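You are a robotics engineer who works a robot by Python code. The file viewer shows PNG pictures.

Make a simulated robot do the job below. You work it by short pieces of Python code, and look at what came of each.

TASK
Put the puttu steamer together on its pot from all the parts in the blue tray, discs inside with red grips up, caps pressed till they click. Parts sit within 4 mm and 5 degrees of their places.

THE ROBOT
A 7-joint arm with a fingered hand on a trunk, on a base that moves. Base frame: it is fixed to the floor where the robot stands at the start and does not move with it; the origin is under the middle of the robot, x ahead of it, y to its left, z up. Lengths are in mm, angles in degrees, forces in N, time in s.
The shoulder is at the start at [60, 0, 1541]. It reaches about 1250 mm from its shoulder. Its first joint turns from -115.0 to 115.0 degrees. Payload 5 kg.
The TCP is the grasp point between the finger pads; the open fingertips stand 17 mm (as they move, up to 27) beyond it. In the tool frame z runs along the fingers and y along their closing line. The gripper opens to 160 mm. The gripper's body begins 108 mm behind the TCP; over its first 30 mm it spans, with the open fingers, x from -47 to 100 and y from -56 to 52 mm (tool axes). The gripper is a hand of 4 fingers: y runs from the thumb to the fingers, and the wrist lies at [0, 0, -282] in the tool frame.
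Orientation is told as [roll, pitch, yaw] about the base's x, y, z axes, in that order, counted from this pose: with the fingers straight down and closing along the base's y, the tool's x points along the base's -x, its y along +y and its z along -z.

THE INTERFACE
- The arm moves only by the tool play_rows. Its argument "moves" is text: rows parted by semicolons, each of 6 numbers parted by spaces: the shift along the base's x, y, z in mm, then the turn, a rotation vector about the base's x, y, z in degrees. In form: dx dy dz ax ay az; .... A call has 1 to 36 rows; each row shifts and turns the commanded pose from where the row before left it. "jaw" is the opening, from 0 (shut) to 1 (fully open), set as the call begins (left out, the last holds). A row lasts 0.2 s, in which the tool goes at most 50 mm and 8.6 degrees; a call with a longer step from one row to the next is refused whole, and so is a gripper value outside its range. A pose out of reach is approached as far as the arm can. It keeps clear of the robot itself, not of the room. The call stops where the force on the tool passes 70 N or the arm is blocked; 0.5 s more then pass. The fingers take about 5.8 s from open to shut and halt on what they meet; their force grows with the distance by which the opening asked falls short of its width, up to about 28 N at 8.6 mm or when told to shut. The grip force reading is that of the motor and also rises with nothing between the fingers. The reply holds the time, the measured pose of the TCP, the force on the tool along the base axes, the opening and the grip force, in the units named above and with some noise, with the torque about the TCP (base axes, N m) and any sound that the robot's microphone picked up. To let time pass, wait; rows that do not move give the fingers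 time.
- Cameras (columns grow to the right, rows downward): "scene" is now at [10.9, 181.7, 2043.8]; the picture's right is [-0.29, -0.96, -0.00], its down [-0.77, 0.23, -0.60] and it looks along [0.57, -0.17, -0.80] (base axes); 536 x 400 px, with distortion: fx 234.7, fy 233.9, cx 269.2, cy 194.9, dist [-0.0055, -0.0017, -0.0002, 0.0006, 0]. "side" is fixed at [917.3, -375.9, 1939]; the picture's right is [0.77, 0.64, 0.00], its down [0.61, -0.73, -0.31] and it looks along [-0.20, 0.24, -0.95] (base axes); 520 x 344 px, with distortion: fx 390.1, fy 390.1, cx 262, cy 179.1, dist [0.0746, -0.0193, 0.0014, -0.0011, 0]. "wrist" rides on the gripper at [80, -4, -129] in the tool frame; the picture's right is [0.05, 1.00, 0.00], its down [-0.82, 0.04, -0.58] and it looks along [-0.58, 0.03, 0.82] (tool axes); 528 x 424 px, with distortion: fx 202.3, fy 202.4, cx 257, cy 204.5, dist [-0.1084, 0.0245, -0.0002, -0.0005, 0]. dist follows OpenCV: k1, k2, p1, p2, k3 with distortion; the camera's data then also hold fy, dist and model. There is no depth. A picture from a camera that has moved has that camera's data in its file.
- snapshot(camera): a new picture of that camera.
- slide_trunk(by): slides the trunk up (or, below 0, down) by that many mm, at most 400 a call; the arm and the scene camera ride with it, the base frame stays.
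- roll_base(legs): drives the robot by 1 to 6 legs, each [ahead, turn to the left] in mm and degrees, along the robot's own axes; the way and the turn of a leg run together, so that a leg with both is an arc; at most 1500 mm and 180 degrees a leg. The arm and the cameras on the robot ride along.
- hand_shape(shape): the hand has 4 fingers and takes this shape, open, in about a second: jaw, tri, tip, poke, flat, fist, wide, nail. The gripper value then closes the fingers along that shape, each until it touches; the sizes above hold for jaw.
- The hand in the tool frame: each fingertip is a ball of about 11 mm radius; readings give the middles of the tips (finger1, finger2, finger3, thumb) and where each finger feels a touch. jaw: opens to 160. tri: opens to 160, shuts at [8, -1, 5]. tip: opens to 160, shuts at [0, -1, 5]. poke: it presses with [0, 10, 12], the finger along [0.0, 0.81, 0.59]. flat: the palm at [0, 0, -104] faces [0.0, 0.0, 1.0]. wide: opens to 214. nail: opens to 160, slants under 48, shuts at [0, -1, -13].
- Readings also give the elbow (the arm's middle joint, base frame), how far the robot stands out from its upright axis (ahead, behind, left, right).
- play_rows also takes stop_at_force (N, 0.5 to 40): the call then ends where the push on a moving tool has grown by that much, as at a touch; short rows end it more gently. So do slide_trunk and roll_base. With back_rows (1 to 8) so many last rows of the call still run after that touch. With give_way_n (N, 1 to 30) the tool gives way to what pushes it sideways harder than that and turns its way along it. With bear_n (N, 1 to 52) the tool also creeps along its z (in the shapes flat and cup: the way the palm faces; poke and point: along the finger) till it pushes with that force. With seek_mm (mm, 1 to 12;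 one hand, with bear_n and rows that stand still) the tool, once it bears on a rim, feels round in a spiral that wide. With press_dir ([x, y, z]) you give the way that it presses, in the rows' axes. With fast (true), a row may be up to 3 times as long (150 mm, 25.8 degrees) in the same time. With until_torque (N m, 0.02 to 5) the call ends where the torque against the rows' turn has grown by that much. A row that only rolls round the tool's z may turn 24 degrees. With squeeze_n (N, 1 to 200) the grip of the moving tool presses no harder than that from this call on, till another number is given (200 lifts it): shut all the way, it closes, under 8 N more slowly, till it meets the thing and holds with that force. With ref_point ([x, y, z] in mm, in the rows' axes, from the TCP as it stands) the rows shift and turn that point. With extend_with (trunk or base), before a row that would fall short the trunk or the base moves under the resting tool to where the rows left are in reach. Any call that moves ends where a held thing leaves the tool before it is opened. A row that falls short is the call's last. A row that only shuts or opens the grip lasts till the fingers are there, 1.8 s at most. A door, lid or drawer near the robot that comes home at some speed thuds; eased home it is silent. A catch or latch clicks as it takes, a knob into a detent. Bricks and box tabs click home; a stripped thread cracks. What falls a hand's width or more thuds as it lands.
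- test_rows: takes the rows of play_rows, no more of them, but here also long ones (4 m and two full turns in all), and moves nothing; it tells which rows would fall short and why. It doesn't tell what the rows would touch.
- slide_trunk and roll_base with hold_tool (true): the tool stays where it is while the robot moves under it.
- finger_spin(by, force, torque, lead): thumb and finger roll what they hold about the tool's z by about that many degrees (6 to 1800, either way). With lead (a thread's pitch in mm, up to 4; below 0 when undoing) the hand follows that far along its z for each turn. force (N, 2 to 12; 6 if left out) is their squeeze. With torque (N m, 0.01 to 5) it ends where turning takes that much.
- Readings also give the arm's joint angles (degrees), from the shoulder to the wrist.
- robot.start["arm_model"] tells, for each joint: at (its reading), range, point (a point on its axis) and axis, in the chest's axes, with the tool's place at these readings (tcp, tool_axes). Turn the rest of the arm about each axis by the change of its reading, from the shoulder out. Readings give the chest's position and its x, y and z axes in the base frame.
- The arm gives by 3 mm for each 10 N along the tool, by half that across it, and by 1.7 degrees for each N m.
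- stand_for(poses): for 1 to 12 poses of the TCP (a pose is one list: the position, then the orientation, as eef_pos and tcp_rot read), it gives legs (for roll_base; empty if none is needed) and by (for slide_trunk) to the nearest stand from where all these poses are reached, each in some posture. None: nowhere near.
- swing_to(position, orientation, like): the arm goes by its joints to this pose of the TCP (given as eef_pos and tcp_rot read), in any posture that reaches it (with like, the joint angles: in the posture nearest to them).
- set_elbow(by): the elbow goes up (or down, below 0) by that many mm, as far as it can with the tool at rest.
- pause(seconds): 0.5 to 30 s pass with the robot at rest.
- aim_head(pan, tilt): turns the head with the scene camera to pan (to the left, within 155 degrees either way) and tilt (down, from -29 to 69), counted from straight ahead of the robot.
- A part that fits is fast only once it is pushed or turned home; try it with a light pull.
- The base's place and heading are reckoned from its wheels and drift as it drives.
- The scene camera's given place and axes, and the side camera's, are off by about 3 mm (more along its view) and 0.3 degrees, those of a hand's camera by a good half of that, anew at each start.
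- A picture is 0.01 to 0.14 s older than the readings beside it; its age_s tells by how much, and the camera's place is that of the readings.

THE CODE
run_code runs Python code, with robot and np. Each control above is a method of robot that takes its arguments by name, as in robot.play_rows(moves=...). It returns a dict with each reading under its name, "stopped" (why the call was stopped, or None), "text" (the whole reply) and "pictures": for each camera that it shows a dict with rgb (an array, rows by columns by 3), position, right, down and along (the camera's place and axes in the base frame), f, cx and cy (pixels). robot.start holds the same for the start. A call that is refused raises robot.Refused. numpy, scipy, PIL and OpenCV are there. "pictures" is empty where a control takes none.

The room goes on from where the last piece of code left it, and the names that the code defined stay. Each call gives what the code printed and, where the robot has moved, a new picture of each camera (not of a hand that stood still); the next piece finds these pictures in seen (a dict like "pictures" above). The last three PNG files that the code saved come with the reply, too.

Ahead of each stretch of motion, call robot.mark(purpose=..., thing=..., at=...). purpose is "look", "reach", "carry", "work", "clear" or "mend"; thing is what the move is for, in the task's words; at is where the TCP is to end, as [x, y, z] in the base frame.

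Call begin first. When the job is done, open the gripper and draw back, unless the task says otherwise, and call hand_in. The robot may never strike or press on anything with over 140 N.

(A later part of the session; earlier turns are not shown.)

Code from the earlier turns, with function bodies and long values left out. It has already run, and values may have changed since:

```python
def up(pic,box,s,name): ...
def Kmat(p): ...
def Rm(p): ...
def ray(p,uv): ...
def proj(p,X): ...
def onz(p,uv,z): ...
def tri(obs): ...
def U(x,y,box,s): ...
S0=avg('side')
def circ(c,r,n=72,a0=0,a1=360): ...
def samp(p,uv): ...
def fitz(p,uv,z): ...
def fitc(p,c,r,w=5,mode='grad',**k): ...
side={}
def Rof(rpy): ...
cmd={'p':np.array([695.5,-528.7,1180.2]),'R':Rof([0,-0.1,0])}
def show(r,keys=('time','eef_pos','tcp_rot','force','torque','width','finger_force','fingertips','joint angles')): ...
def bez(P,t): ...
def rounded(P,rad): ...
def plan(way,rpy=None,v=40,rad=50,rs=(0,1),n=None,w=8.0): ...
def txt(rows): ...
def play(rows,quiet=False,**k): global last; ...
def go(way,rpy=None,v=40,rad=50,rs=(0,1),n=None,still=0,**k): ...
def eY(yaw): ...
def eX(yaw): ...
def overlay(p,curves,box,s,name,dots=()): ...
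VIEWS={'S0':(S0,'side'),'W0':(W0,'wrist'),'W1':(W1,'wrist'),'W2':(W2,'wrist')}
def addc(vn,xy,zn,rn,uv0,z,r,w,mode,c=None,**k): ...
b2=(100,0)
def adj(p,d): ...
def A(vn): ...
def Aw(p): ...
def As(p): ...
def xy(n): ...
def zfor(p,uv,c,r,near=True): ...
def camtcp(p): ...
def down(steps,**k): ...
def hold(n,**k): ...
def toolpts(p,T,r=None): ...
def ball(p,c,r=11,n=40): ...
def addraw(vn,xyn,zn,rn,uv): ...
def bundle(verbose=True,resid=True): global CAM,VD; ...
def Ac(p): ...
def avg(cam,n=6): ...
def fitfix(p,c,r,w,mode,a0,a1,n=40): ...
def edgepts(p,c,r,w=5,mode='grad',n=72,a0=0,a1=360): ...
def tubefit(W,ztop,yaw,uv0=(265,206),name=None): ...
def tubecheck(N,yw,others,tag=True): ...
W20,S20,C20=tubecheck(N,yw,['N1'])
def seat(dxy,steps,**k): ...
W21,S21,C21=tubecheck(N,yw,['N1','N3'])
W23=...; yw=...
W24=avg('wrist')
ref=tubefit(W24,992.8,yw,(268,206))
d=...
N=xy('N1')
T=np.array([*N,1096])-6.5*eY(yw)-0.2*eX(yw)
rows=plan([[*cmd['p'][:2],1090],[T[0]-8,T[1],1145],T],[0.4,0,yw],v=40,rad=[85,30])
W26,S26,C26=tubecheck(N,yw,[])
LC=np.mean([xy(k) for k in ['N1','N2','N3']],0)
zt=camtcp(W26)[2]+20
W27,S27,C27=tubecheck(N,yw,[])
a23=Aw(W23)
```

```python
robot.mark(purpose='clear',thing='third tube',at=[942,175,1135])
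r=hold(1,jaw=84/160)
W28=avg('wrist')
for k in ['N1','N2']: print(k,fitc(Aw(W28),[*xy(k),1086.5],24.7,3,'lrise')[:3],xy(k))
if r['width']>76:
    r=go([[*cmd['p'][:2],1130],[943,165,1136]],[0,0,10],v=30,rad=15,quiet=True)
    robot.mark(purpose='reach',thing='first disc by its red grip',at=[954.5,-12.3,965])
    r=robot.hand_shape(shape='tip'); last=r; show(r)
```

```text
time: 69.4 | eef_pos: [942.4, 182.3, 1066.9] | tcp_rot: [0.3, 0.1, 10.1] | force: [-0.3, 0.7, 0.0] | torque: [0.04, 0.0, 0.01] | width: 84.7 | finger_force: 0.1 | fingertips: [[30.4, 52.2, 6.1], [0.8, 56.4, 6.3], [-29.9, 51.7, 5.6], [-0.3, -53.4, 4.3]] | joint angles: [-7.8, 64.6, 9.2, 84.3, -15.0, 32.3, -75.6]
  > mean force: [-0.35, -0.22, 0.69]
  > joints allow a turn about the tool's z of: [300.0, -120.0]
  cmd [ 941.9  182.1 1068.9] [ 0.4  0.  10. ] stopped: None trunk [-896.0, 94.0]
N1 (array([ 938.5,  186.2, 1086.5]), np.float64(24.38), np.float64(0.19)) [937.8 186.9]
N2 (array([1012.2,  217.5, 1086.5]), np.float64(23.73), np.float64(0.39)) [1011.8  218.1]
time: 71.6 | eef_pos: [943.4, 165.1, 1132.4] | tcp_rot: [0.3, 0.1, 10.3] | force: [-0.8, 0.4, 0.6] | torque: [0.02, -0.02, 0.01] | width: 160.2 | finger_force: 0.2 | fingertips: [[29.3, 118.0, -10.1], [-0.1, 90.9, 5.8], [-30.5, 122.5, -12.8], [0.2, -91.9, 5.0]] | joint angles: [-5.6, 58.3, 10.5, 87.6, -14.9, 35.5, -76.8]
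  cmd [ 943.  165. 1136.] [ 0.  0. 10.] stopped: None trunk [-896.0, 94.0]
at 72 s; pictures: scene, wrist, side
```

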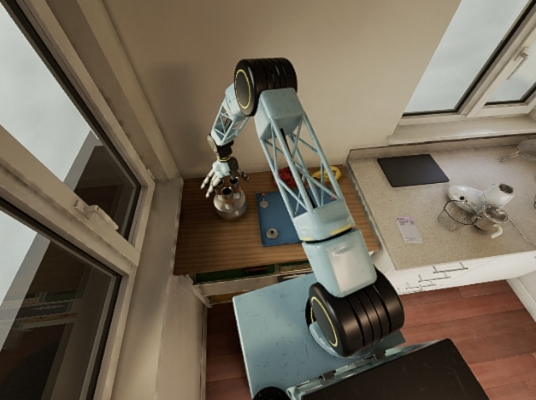

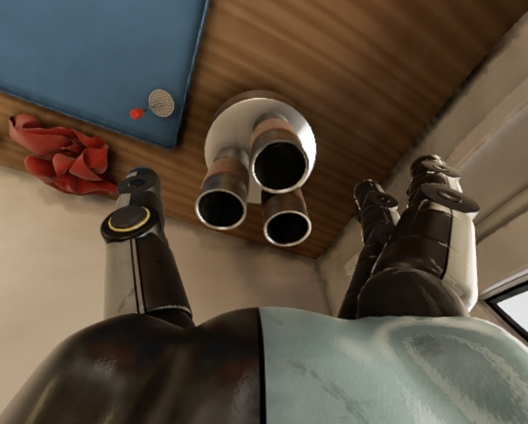

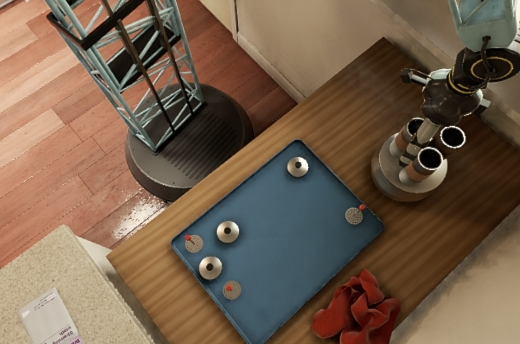

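```python
cmd['p'][2]=1133
W29=avg('wrist'); VIEWS['W29']=(W29,'wrist'); print(camtcp(W29))
for k in '123': print(k,fitc(Aw(W29),[*xy('N'+k),1086.5],24.7,3,'lrise')[:3],fitc(Aw(W29),[*xy('N'+k),1086.5],26.5,3,'peak')[:3],xy('N'+k))
overlay(Aw(W29),[circ([*xy('N'+k),1086.5],24.7,50) for k in '123'],(180,85,330,255),7,'b.png')
yw=35; D=np.array([*xy('discA'),995.])+0.7*eY(yw)-0.8*eX(yw)
r=go([[D[0],D[1],1133],D],[0,0,yw],rad=110,rs=(0,.7),n=19,jaw=34/160,still=2)
W30=avg('wrist');S30=avg('side');print(camtcp(W30))
f=fitc(Aw(W30),[*xy('discA'),865.8],24,3,'rbfall');print(f[:3])
overlay(Aw(W30),[circ([*xy('discA'),964.5],6,20),circ([*xy('discA'),865.8],24,40)]+[ball(Aw(W30),q) for q in toolpts(W30,np.array(last['fingertips'])[[1,3]])],(180,90,340,240),7,'a.png')
```

```text
[ 943.6  165.8 1133.8]
1 (array([ 939.4,  186.9, 1086.5]), np.float64(24.11), np.float64(0.2)) (array([ 939.5,  188.9, 1086.5]), np.float64(27.38), np.float64(0.29)) [937.8 186.9]
2 (array([1013.2,  218.6, 1086.5]), np.float64(23.62), np.float64(0.19)) (array([1013.7,  219.2, 1086.5]), np.float64(26.79), np.float64(0.2)) [1011.8  218.1]
3 (array([1002.8,  138.3, 1086.5]), np.float64(23.94), np.float64(0.19)) (array([1003.2,  138.4, 1086.5]), np.float64(26.52), np.float64(0.26)) [1001.8  138.5]
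time: 76.0 | eef_pos: [954.0, -10.9, 996.2] | tcp_rot: [0.3, 0.1, 34.7] | force: [-0.3, 0.1, 0.3] | torque: [-0.05, 0.02, 0.0] | width: 34.8 | finger_force: 0.0 | fingertips: [[29.3, 124.5, -14.7], [-0.1, 26.9, 6.5], [-30.1, 123.6, -12.8], [0.7, -30.5, 4.7]] | joint angles: [10.5, 71.6, 14.2, 82.1, -27.6, 30.0, -106.2]
  > mean force: [-0.12, 0.12, -0.08]
  > joints allow a turn about the tool's z of: [340.0, -90.0]
  cmd [954.8 -11.3 995. ] [ 0.  0. 35.] stopped: None trunk [-896.0, 94.0]
[954.7 -10.9 996.2]
(array([955.3, -12.1, 865.8]), np.float64(24.12), np.float64(0.1))
at 76 s; pictures: scene, wrist, side, b.png, a.png
```

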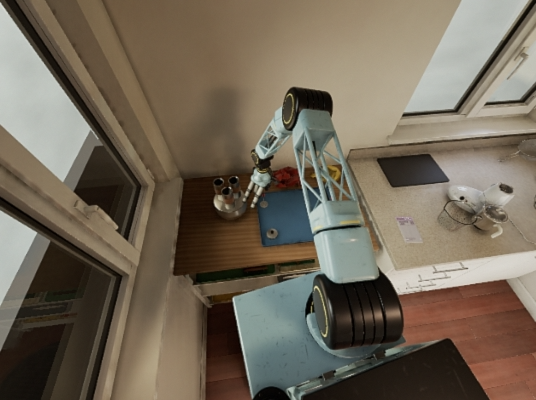

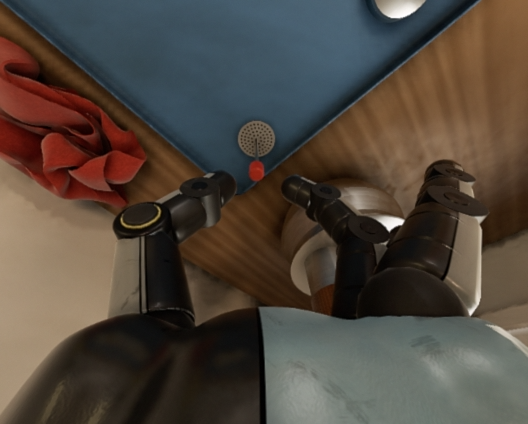

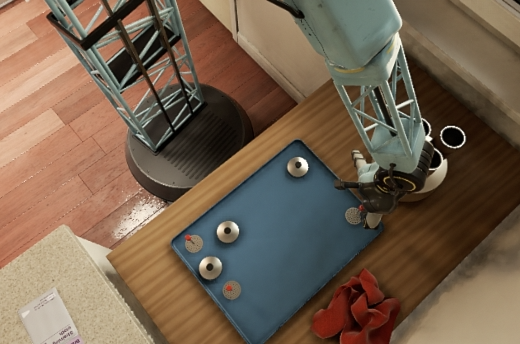

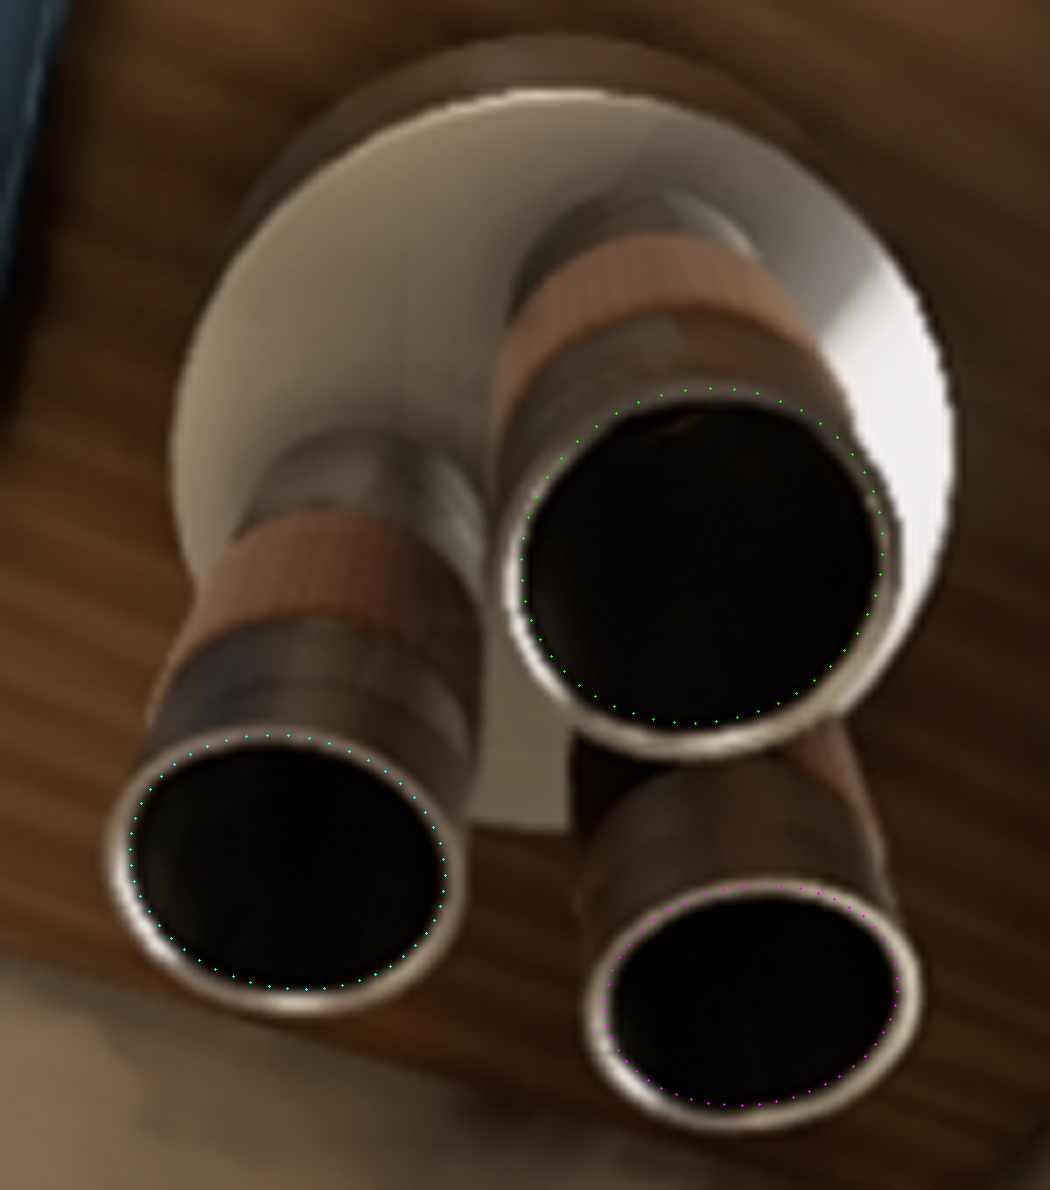

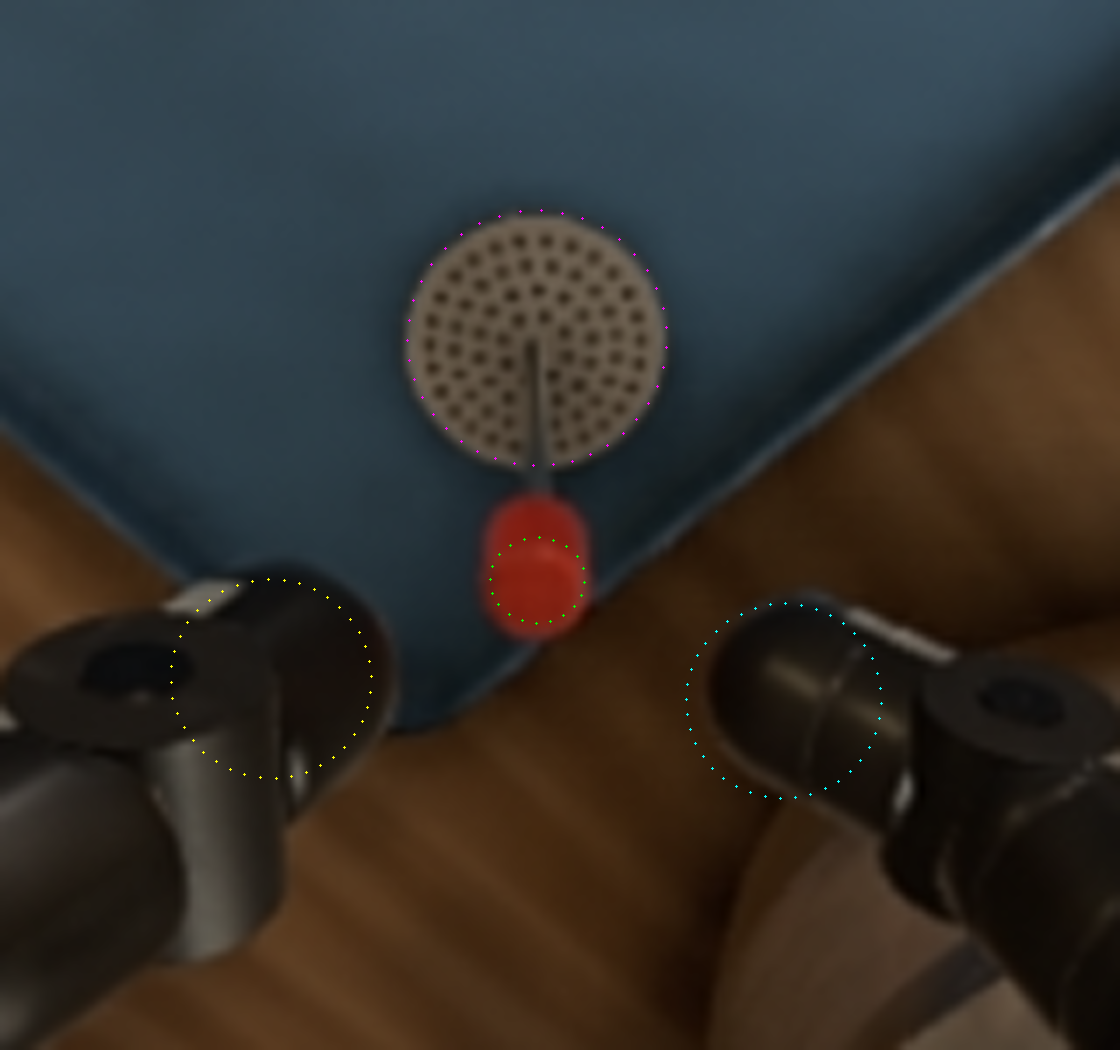

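```python
r=go([cmd['p']-1.9*eY(yw)+[0,0,-31.5]],v=15,quiet=True)
W31=avg('wrist'); f=fitc(Aw(W31),[*xy('discA'),865.8],24,3,'rbfall'); d=f[0]-camtcp(W31); print(camtcp(W31),f[:3],d@eX(yw),d@eY(yw))
up(W31,(200,110,320,230),8,'b.png')
if np.hypot(d@eX(yw)-.4,d@eY(yw)-.6)<2:
    r=hold(1,jaw=0,squeeze_n=8)
    W32=avg('wrist'); f=fitc(Aw(W32),[*xy('discA'),865.8],24,3,'rbfall'); d=f[0]-camtcp(W32); print(camtcp(W32),f[:3],d@eX(yw),d@eY(yw))
    up(W32,(200,110,320,230),8,'a.png')
```

```text
[955.1 -12.1 964.4] (array([953.4, -11.9, 865.8]), np.float64(24.14), np.float64(0.1)) 1.2629319648712745 1.1561917937251587
time: 79.1 | eef_pos: [956.8, -12.1, 964.0] | tcp_rot: [0.3, 0.1, 34.7] | force: [-0.7, 0.0, 0.2] | torque: [0.03, 0.0, 0.01] | width: 8.6 | finger_force: 8.0 | fingertips: [[29.8, 110.0, -3.7], [0.7, 14.4, 5.3], [-30.1, 110.0, -2.6], [-0.2, -17.3, 3.9]] | joint angles: [10.2, 74.9, 13.8, 79.4, -28.0, 29.3, -106.3]
  > mean force: [0.05, 0.02, 0.13]
  > touch: [-, [-0.3, 6.0, 6.5], -, [-0.4, -6.5, 4.4]]
  > joints allow a turn about the tool's z of: [340.0, -80.0]
  cmd [955.9 -12.8 963.5] [ 0.  0. 35.] stopped: None trunk [-896.0, 94.0]
[955.  -12.2 964.3] (array([954.8, -13.6, 865.8]), np.float64(24.18), np.float64(0.1)) 0.9882826685765261 -0.9458910430043076
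at 79 s; pictures: scene, wrist, side, b.png, a.png
```

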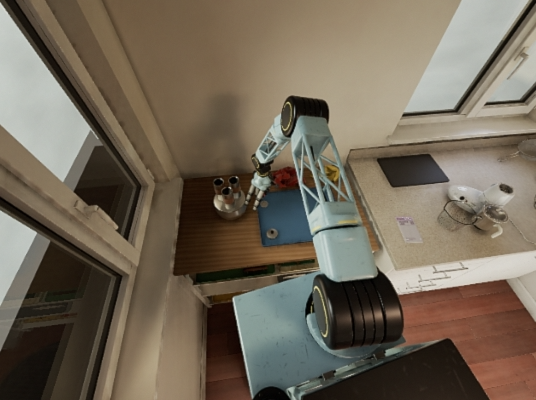

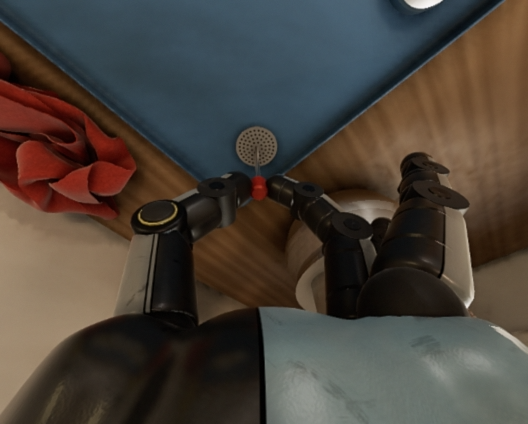

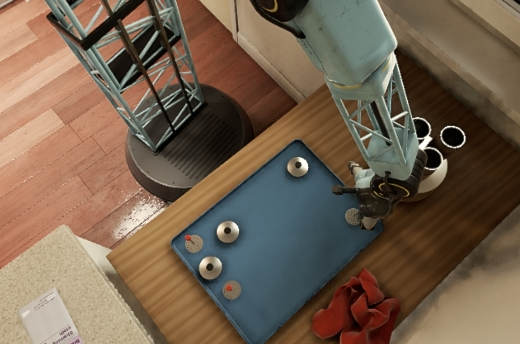

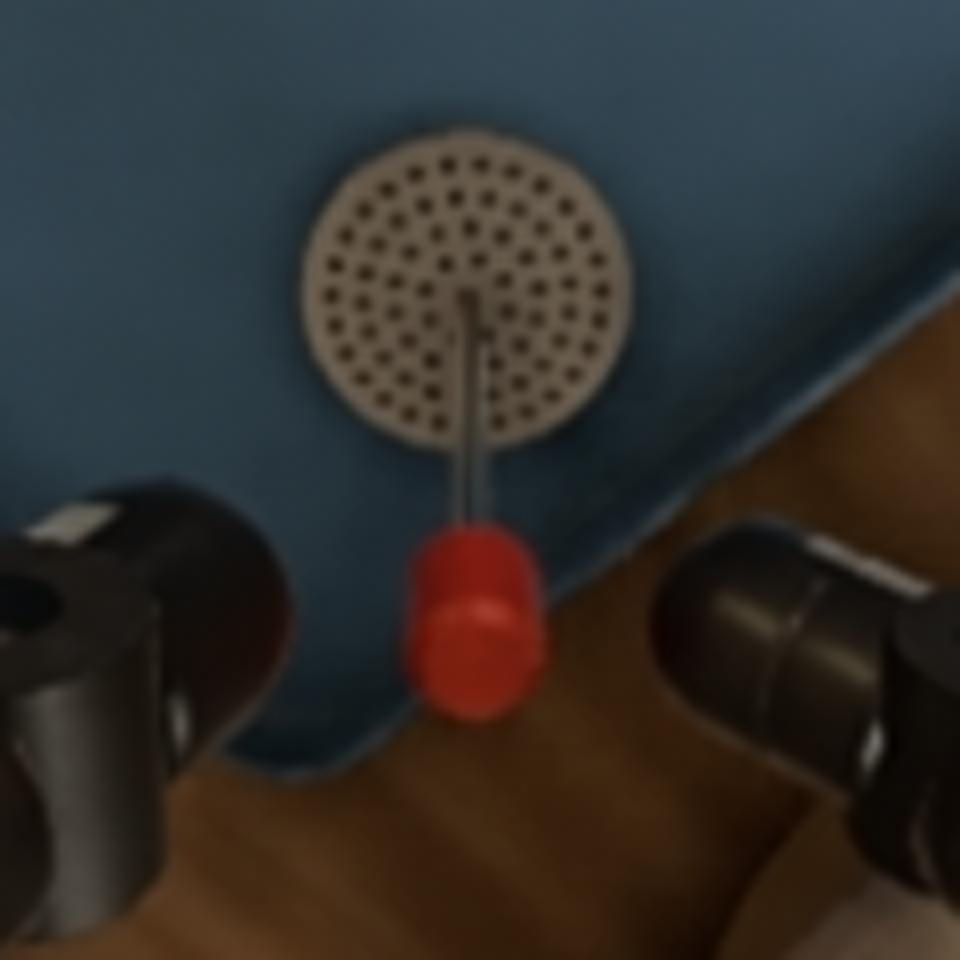

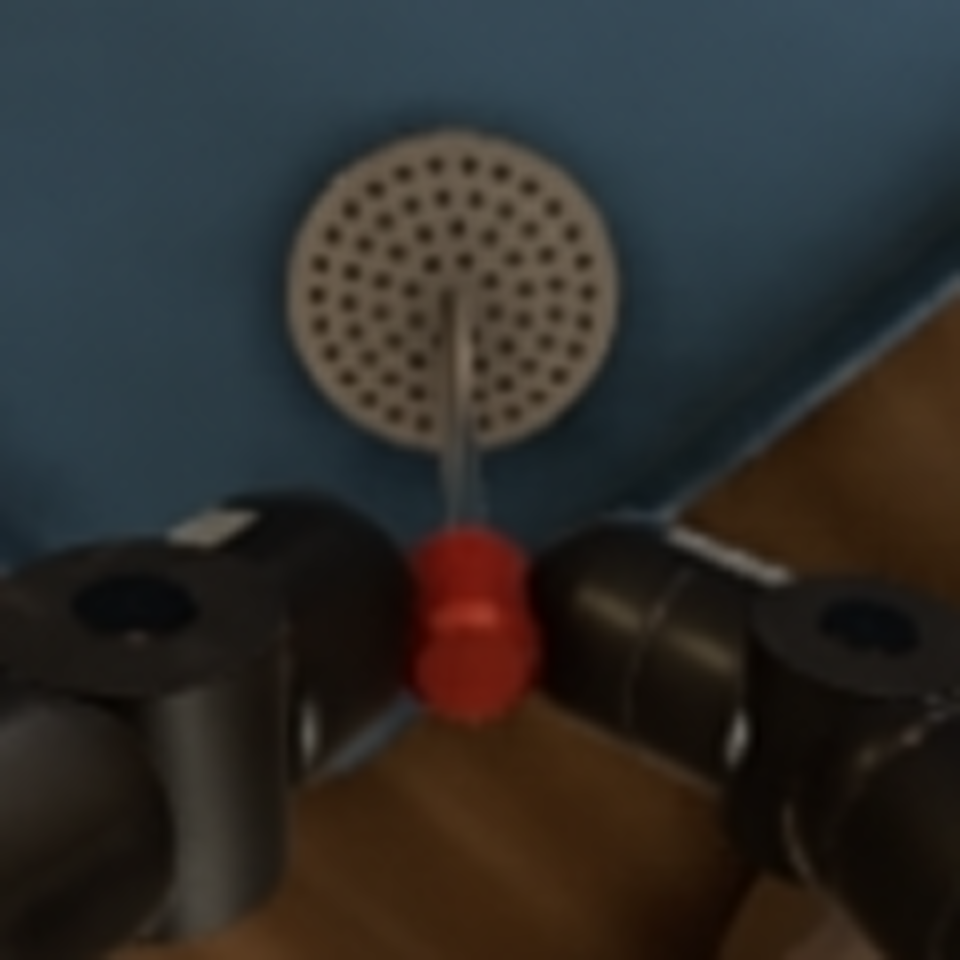

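```python
N=xy('N3')+[0.3,-0.3]; T=np.array([*N,1193])-1.0*eX(yw)+0.9*eY(yw)
robot.mark(purpose='carry',thing='first disc',at=[float(T[0]),float(T[1]),1102])
r=go([[*cmd['p'][:2],1215],[T[0],T[1],1222],T],[0,0,yw],v=35,rad=[85,29],still=2)
def disccheck(k,yw,dz=98.5,mode='lfall'):
    W=avg('wrist');S=avg('side');tc=camtcp(W);p=Aw(W);a=yw+180
    c=onz(p,(257,146),tc[2]-dz)
    f=fitc(p,c,24,4,mode); print('camtcp',tc,'disc',f[0],float(f[1]),float(f[2]),'tool',(f[0]-tc)@eX(yw),(f[0]-tc)@eY(yw),'N',xy(k))
    for j in ['N1','N2','N3']:
        if j!=k: g=fitc(p,[*xy(j),1086],24.3,3,'lrise'); print(j,g[0][:2]-xy(j),float(g[1]),float(g[2]))
    cs=[circ([*xy(k),tc[2]-dz],24,40),circ([*xy(k),1086],28,40)]
    overlay(p,cs,(190,85,350,225),7,'a.png');overlay(As(S),cs,(385,100,480,190),10,'b.png')
    return W,S
W33,S33=disccheck('N3',yw)
```

```text
time: 82.7 | eef_pos: [1001.1, 139.6, 1193.4] | tcp_rot: [0.3, 0.1, 34.7] | force: [-0.5, -0.5, -0.4] | torque: [-0.01, 0.02, -0.04] | width: 8.6 | finger_force: 8.5 | fingertips: [[29.8, 93.9, 4.1], [0.7, 14.4, 5.3], [-29.9, 102.2, 1.3], [-0.2, -17.3, 3.9]] | joint angles: [1.7, 58.8, 19.3, 78.7, -22.8, 46.4, -99.9]
  > mean force: [0.22, 0.07, -0.7]
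  > touch: [-, [-0.7, 5.3, 5.8], -, [-0.4, -7.2, 3.0]]
  > joints allow a turn about the tool's z of: [320.0, -90.0]
  cmd [1002.4  139.5 1193. ] [ 0.  0. 35.] stopped: None trunk [-896.0, 94.0]
camtcp [1000.8  139.7 1192.8] disc [1001.3  137.1 1094.3] 25.11 0.53 tool 1.0778313617413948 -2.4088215527127077 N [1001.8  138.5]
N1 [0.4 0.3] 23.72 0.2
N2 [0.2 1. ] 24.13 0.48
at 83 s; pictures: scene, wrist, side, a.png, b.png
```

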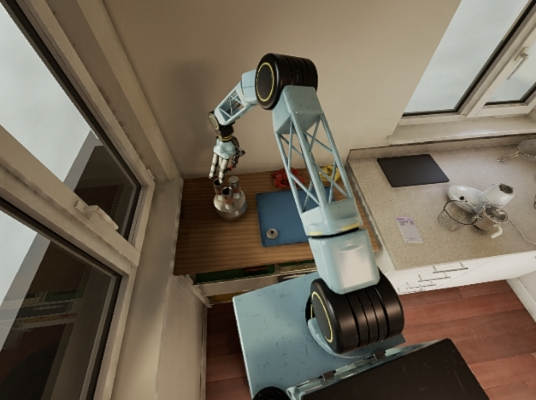

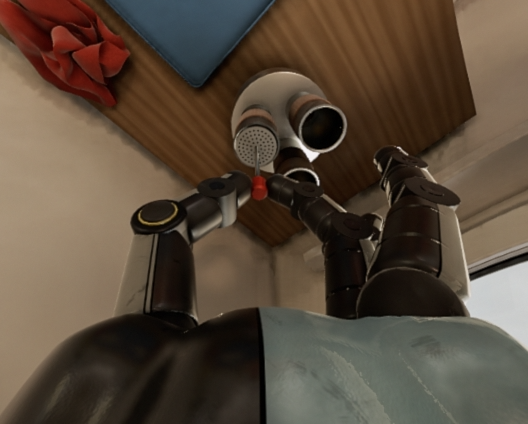

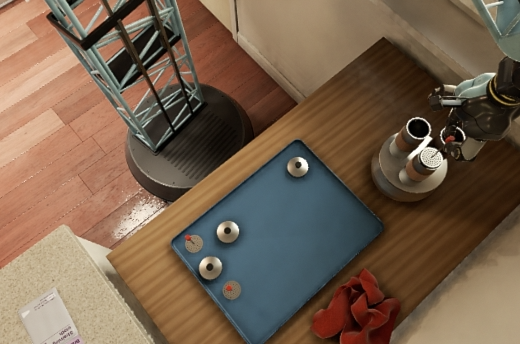

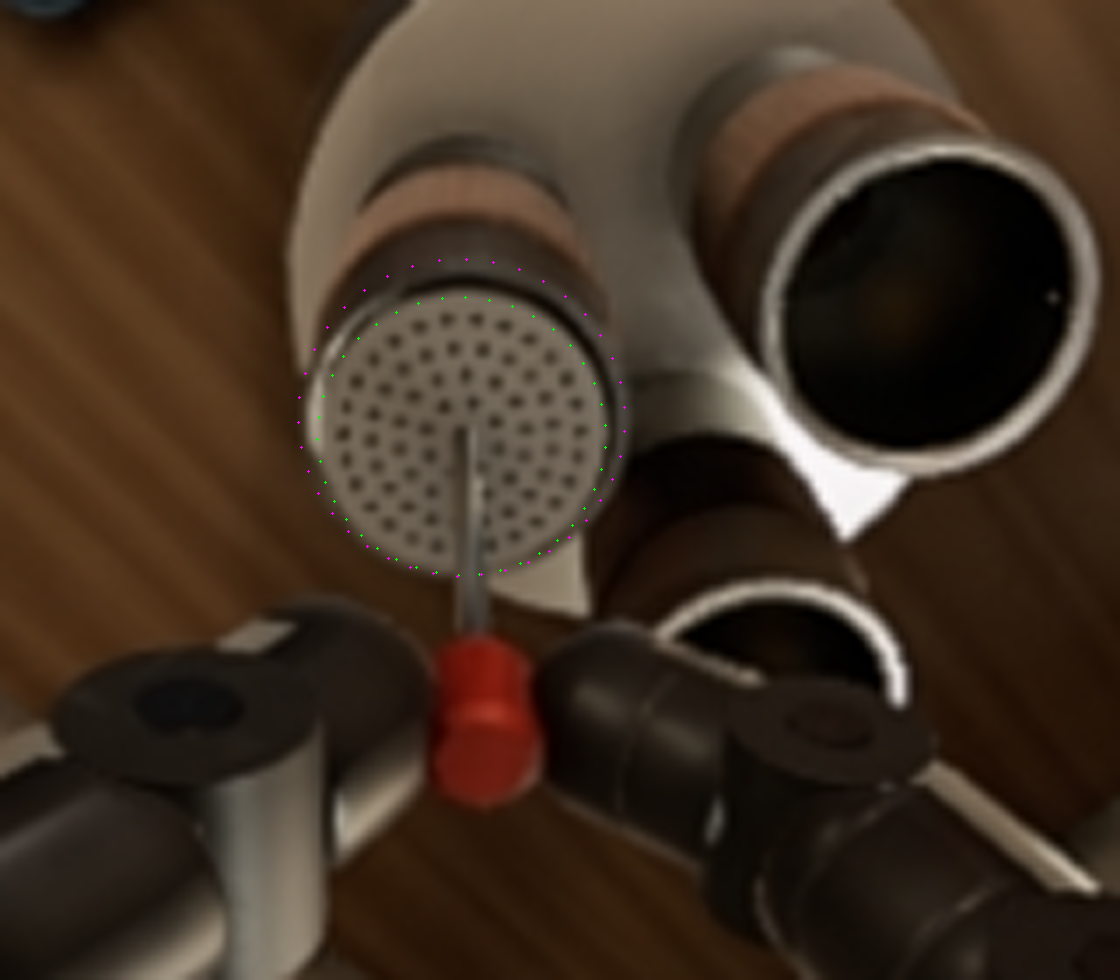

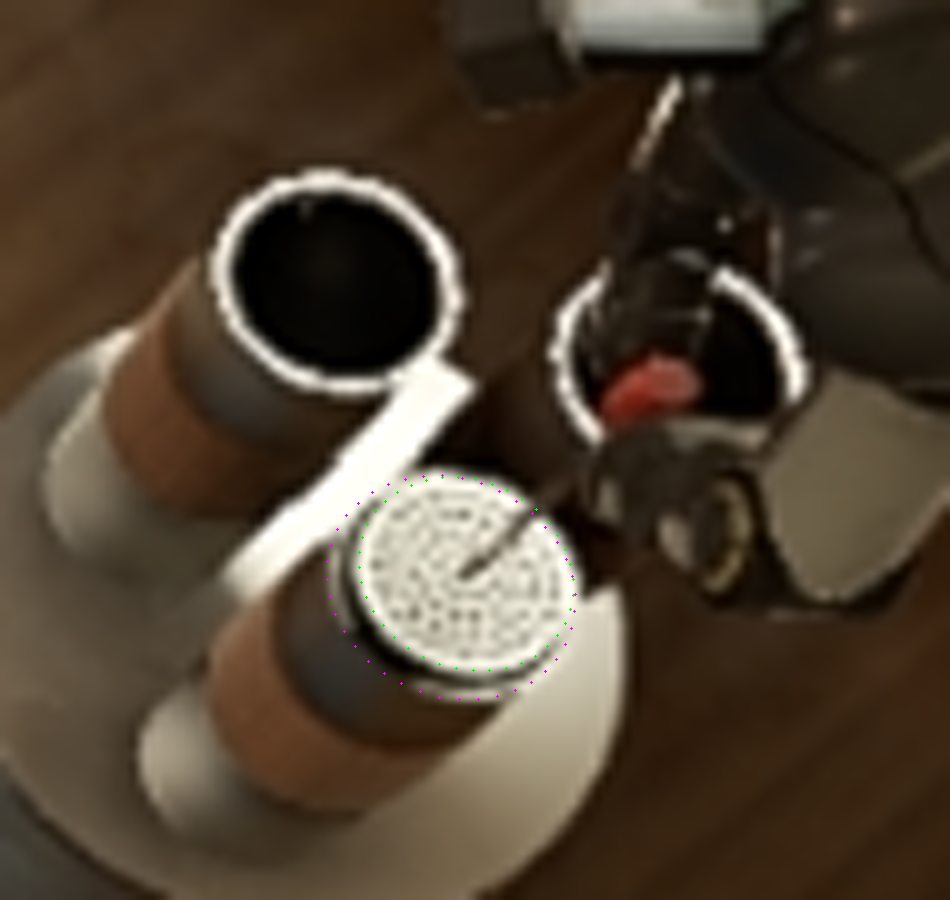

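```python
r=seat([0.4,0.4],[3,2.5,2,2,2.5,3,4]+[5]*12+[4,3,2],stop_at_force=2.5)
W34=avg('wrist');S34=avg('side');print(camtcp(W34))
up(W34,(170,80,440,270),4,'a.png');up(S34,(385,100,480,190),10,'b.png')
```

```text
time: 87.5 | eef_pos: [1003.2, 139.6, 1105.2] | tcp_rot: [0.3, 0.1, 34.7] | force: [0.2, 0.0, 0.4] | torque: [0.02, -0.01, -0.04] | width: 8.6 | finger_force: 7.6 | fingertips: [[29.8, 93.9, 4.1], [0.7, 14.4, 5.3], [-29.9, 102.2, 1.3], [-0.2, -17.3, 3.9]] | joint angles: [0.6, 66.1, 17.6, 75.8, -24.3, 41.9, -99.2]
  > touch: [-, [-0.2, 5.5, 5.8], -, [0.1, -7.3, 4.8]]
  > joints allow a turn about the tool's z of: [320.0, -90.0]
  cmd [1002.8  139.9 1105. ] [ 0.  0. 35.] stopped: None trunk [-896.0, 94.0]
[1002.4  139.7 1106.5]
at 87 s; pictures: scene, wrist, side, a.png, b.png
```

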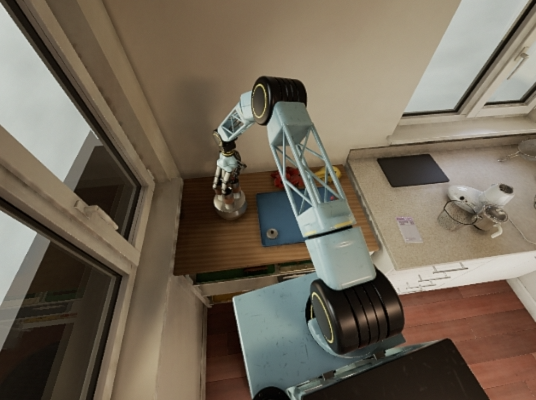

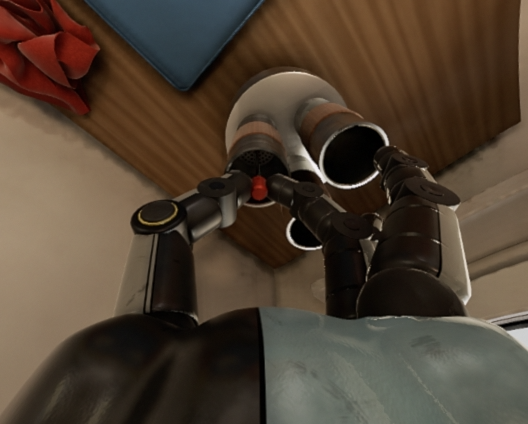

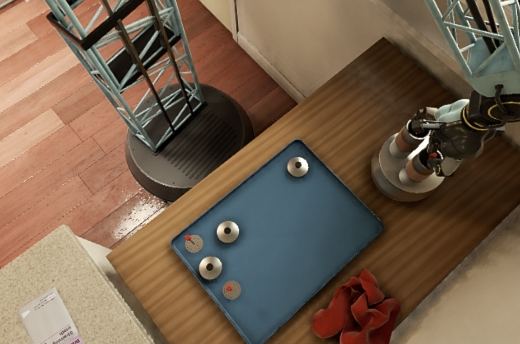

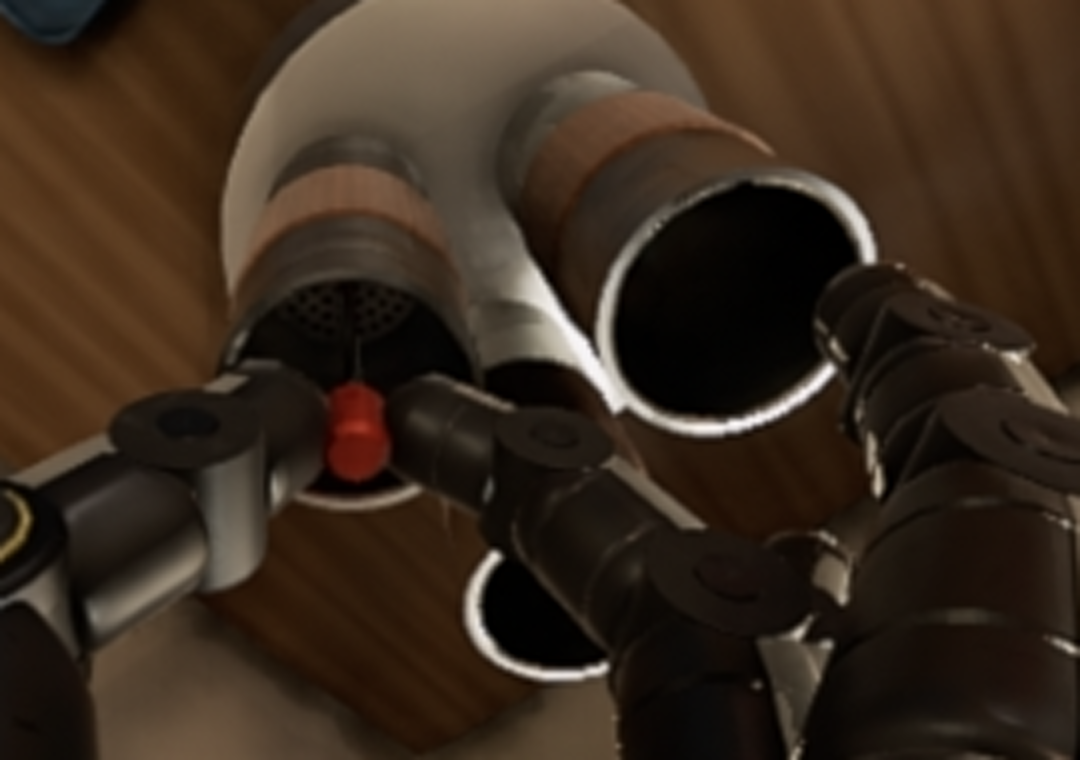

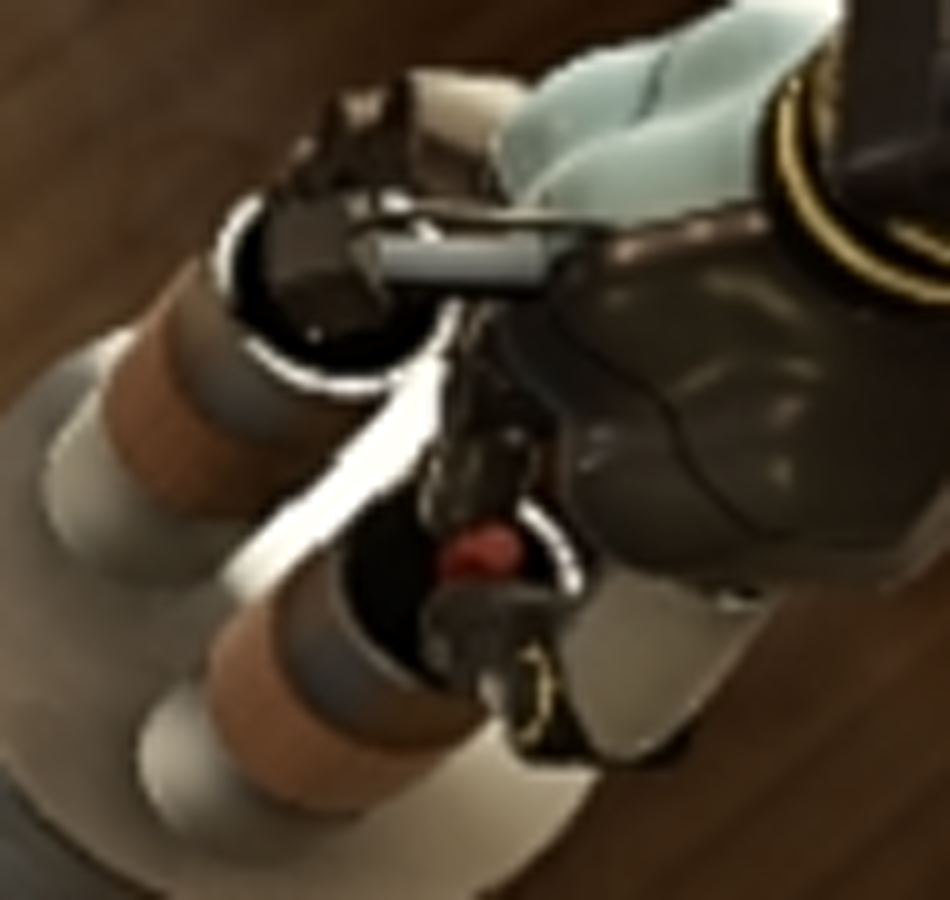

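```python
robot.mark(purpose='clear',thing='first disc',at=[1003,140,1130])
r=hold(1,jaw=32/160)
W35=avg('wrist');S35=avg('side');print(camtcp(W35))
cs=[circ([*xy('N3'),1080],6.5,20),circ([*xy('N3'),1086],24.5,40)]
overlay(Aw(W35),cs,(200,110,320,230),8,'a.png');overlay(As(S35),cs,(385,100,480,190),10,'b.png')
for k in ['discB','discC']: print(k,fitc(As(S35),[*xy(k),866],24,4,'rbfall')[:3],xy(k))
```

```text
time: 89.2 | eef_pos: [1003.3, 139.6, 1105.6] | tcp_rot: [0.3, 0.1, 34.7] | force: [-0.3, -0.5, 0.9] | torque: [0.02, 0.06, -0.02] | width: 34.3 | finger_force: 0.4 | fingertips: [[30.3, 123.9, -13.6], [0.2, 27.4, 5.5], [-30.0, 119.7, -11.4], [-0.1, -29.5, 4.7]] | joint angles: [0.6, 66.1, 17.7, 75.8, -24.3, 42.0, -99.3]
  > mean force: [-0.28, 0.02, 0.61]
  > touch: [-, [1.7, 25.0, 18.0], -, -]
  > joints allow a turn about the tool's z of: [320.0, -90.0]
  cmd [1002.8  139.9 1105. ] [ 0.  0. 35.] stopped: None trunk [-896.0, 94.0]
[1002.4  139.7 1106.8]
discB (array([ 664.4, -356.2,  866. ]), np.float64(24.13), np.float64(0.13)) [ 664.6 -356.3]
discC (array([ 823.6, -381.4,  866. ]), np.float64(23.78), np.float64(0.14)) [ 823.7 -381.4]
at 89 s; pictures: scene, wrist, side, a.png, b.png
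```

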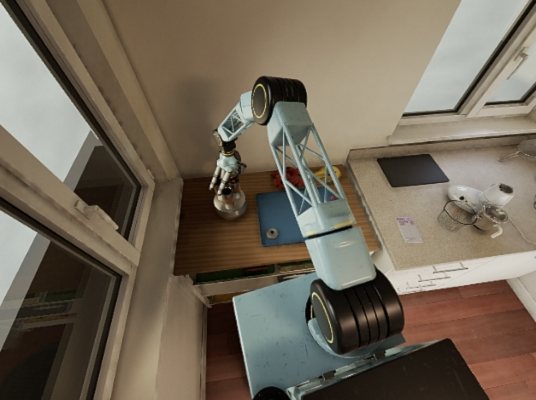

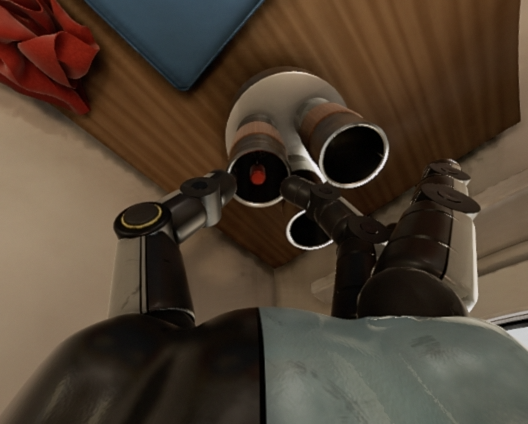

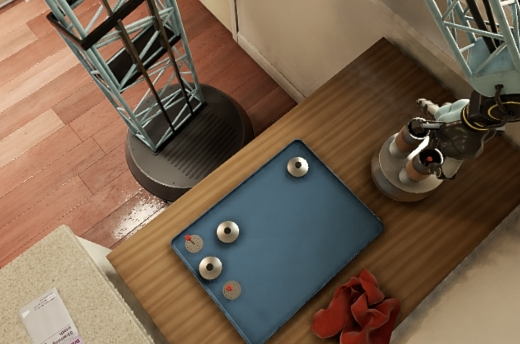

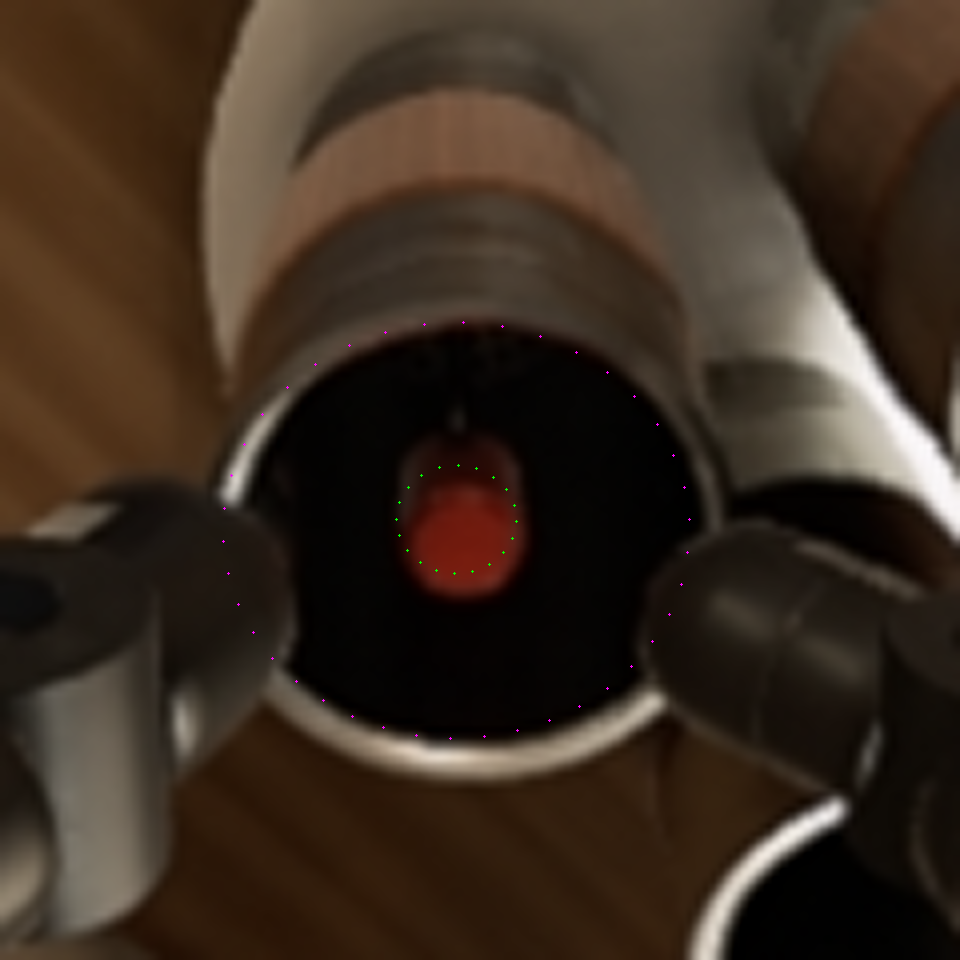

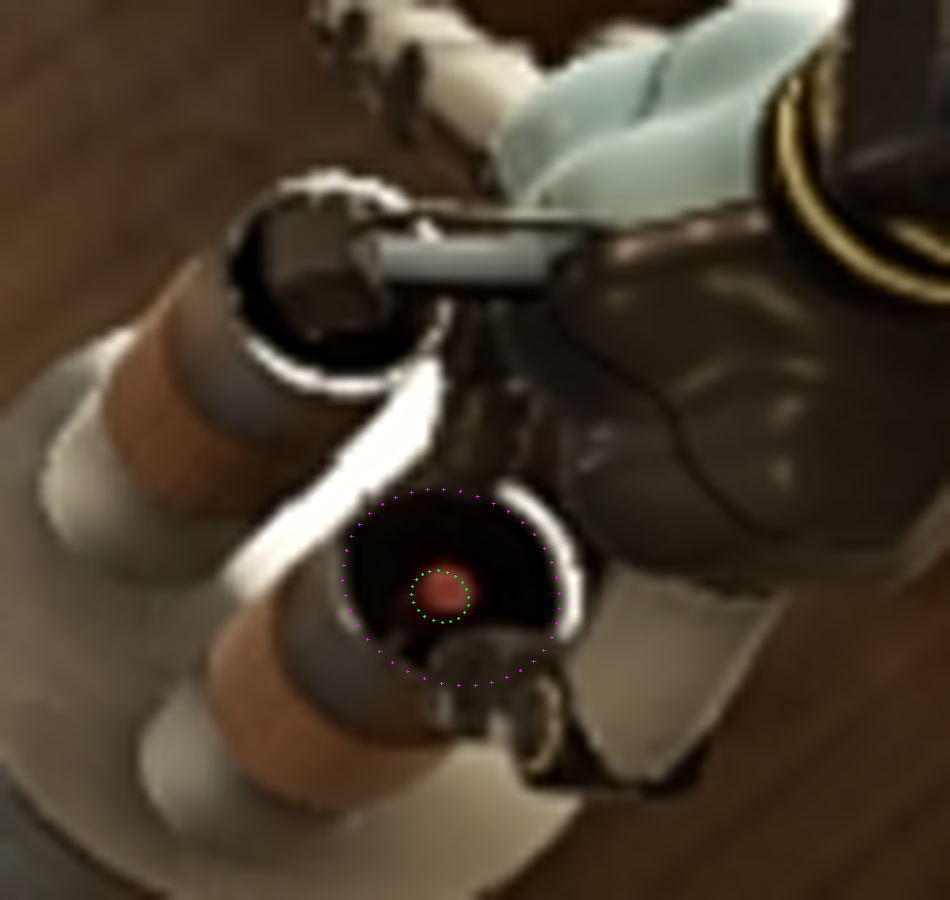

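```python
def reachdisc(k,yw,name):
    D=np.array([*xy(k),995.])-0.9*eY(yw)-0.5*eX(yw)
    robot.mark(purpose='reach',thing=name+' by its red grip',at=[float(D[0]),float(D[1]),964])
    r=go([[*cmd['p'][:2],1150],[D[0],D[1],1075],D],[0,0,yw],v=46,rad=[40,70],rs=(.1,.9),still=1)
    W=avg('wrist'); f=fitc(Aw(W),[*xy(k),865.8],24,3,'rbfall'); d=f[0]-camtcp(W); print(camtcp(W),f[:3],d@eX(yw),d@eY(yw))
    overlay(Aw(W),[circ([*f[0][:2],965.5],6.5,20),circ(f[0],24,40)],(180,90,340,240),6,'a.png')
    return d
yw=15; d=reachdisc('discC',yw,'second disc')
```

```text
time: 93.2 | eef_pos: [823.0, -381.3, 996.5] | tcp_rot: [0.1, 0.2, 14.9] | force: [0.1, 0.0, 1.0] | torque: [0.03, 0.02, -0.03] | width: 31.2 | finger_force: 0.0 | fingertips: [[29.6, 125.1, -14.7], [0.0, 26.8, 7.8], [-30.5, 121.8, -12.4], [1.0, -27.6, 4.1]] | joint angles: [40.6, 70.0, 11.9, 85.7, -25.4, 27.3, -118.5]
  > joints allow a turn about the tool's z of: [350.0, -80.0]
  cmd [ 824.4 -382.1  995. ] [ 0.  0. 15.] stopped: None trunk [-896.0, 94.0]
[ 823.8 -382.9  996.9] (array([ 823.4, -381.3,  865.8]), np.float64(24.06), np.float64(0.05)) -0.006857573821316047 1.59156443712444
at 93 s; pictures: scene, wrist, side, a.png
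```

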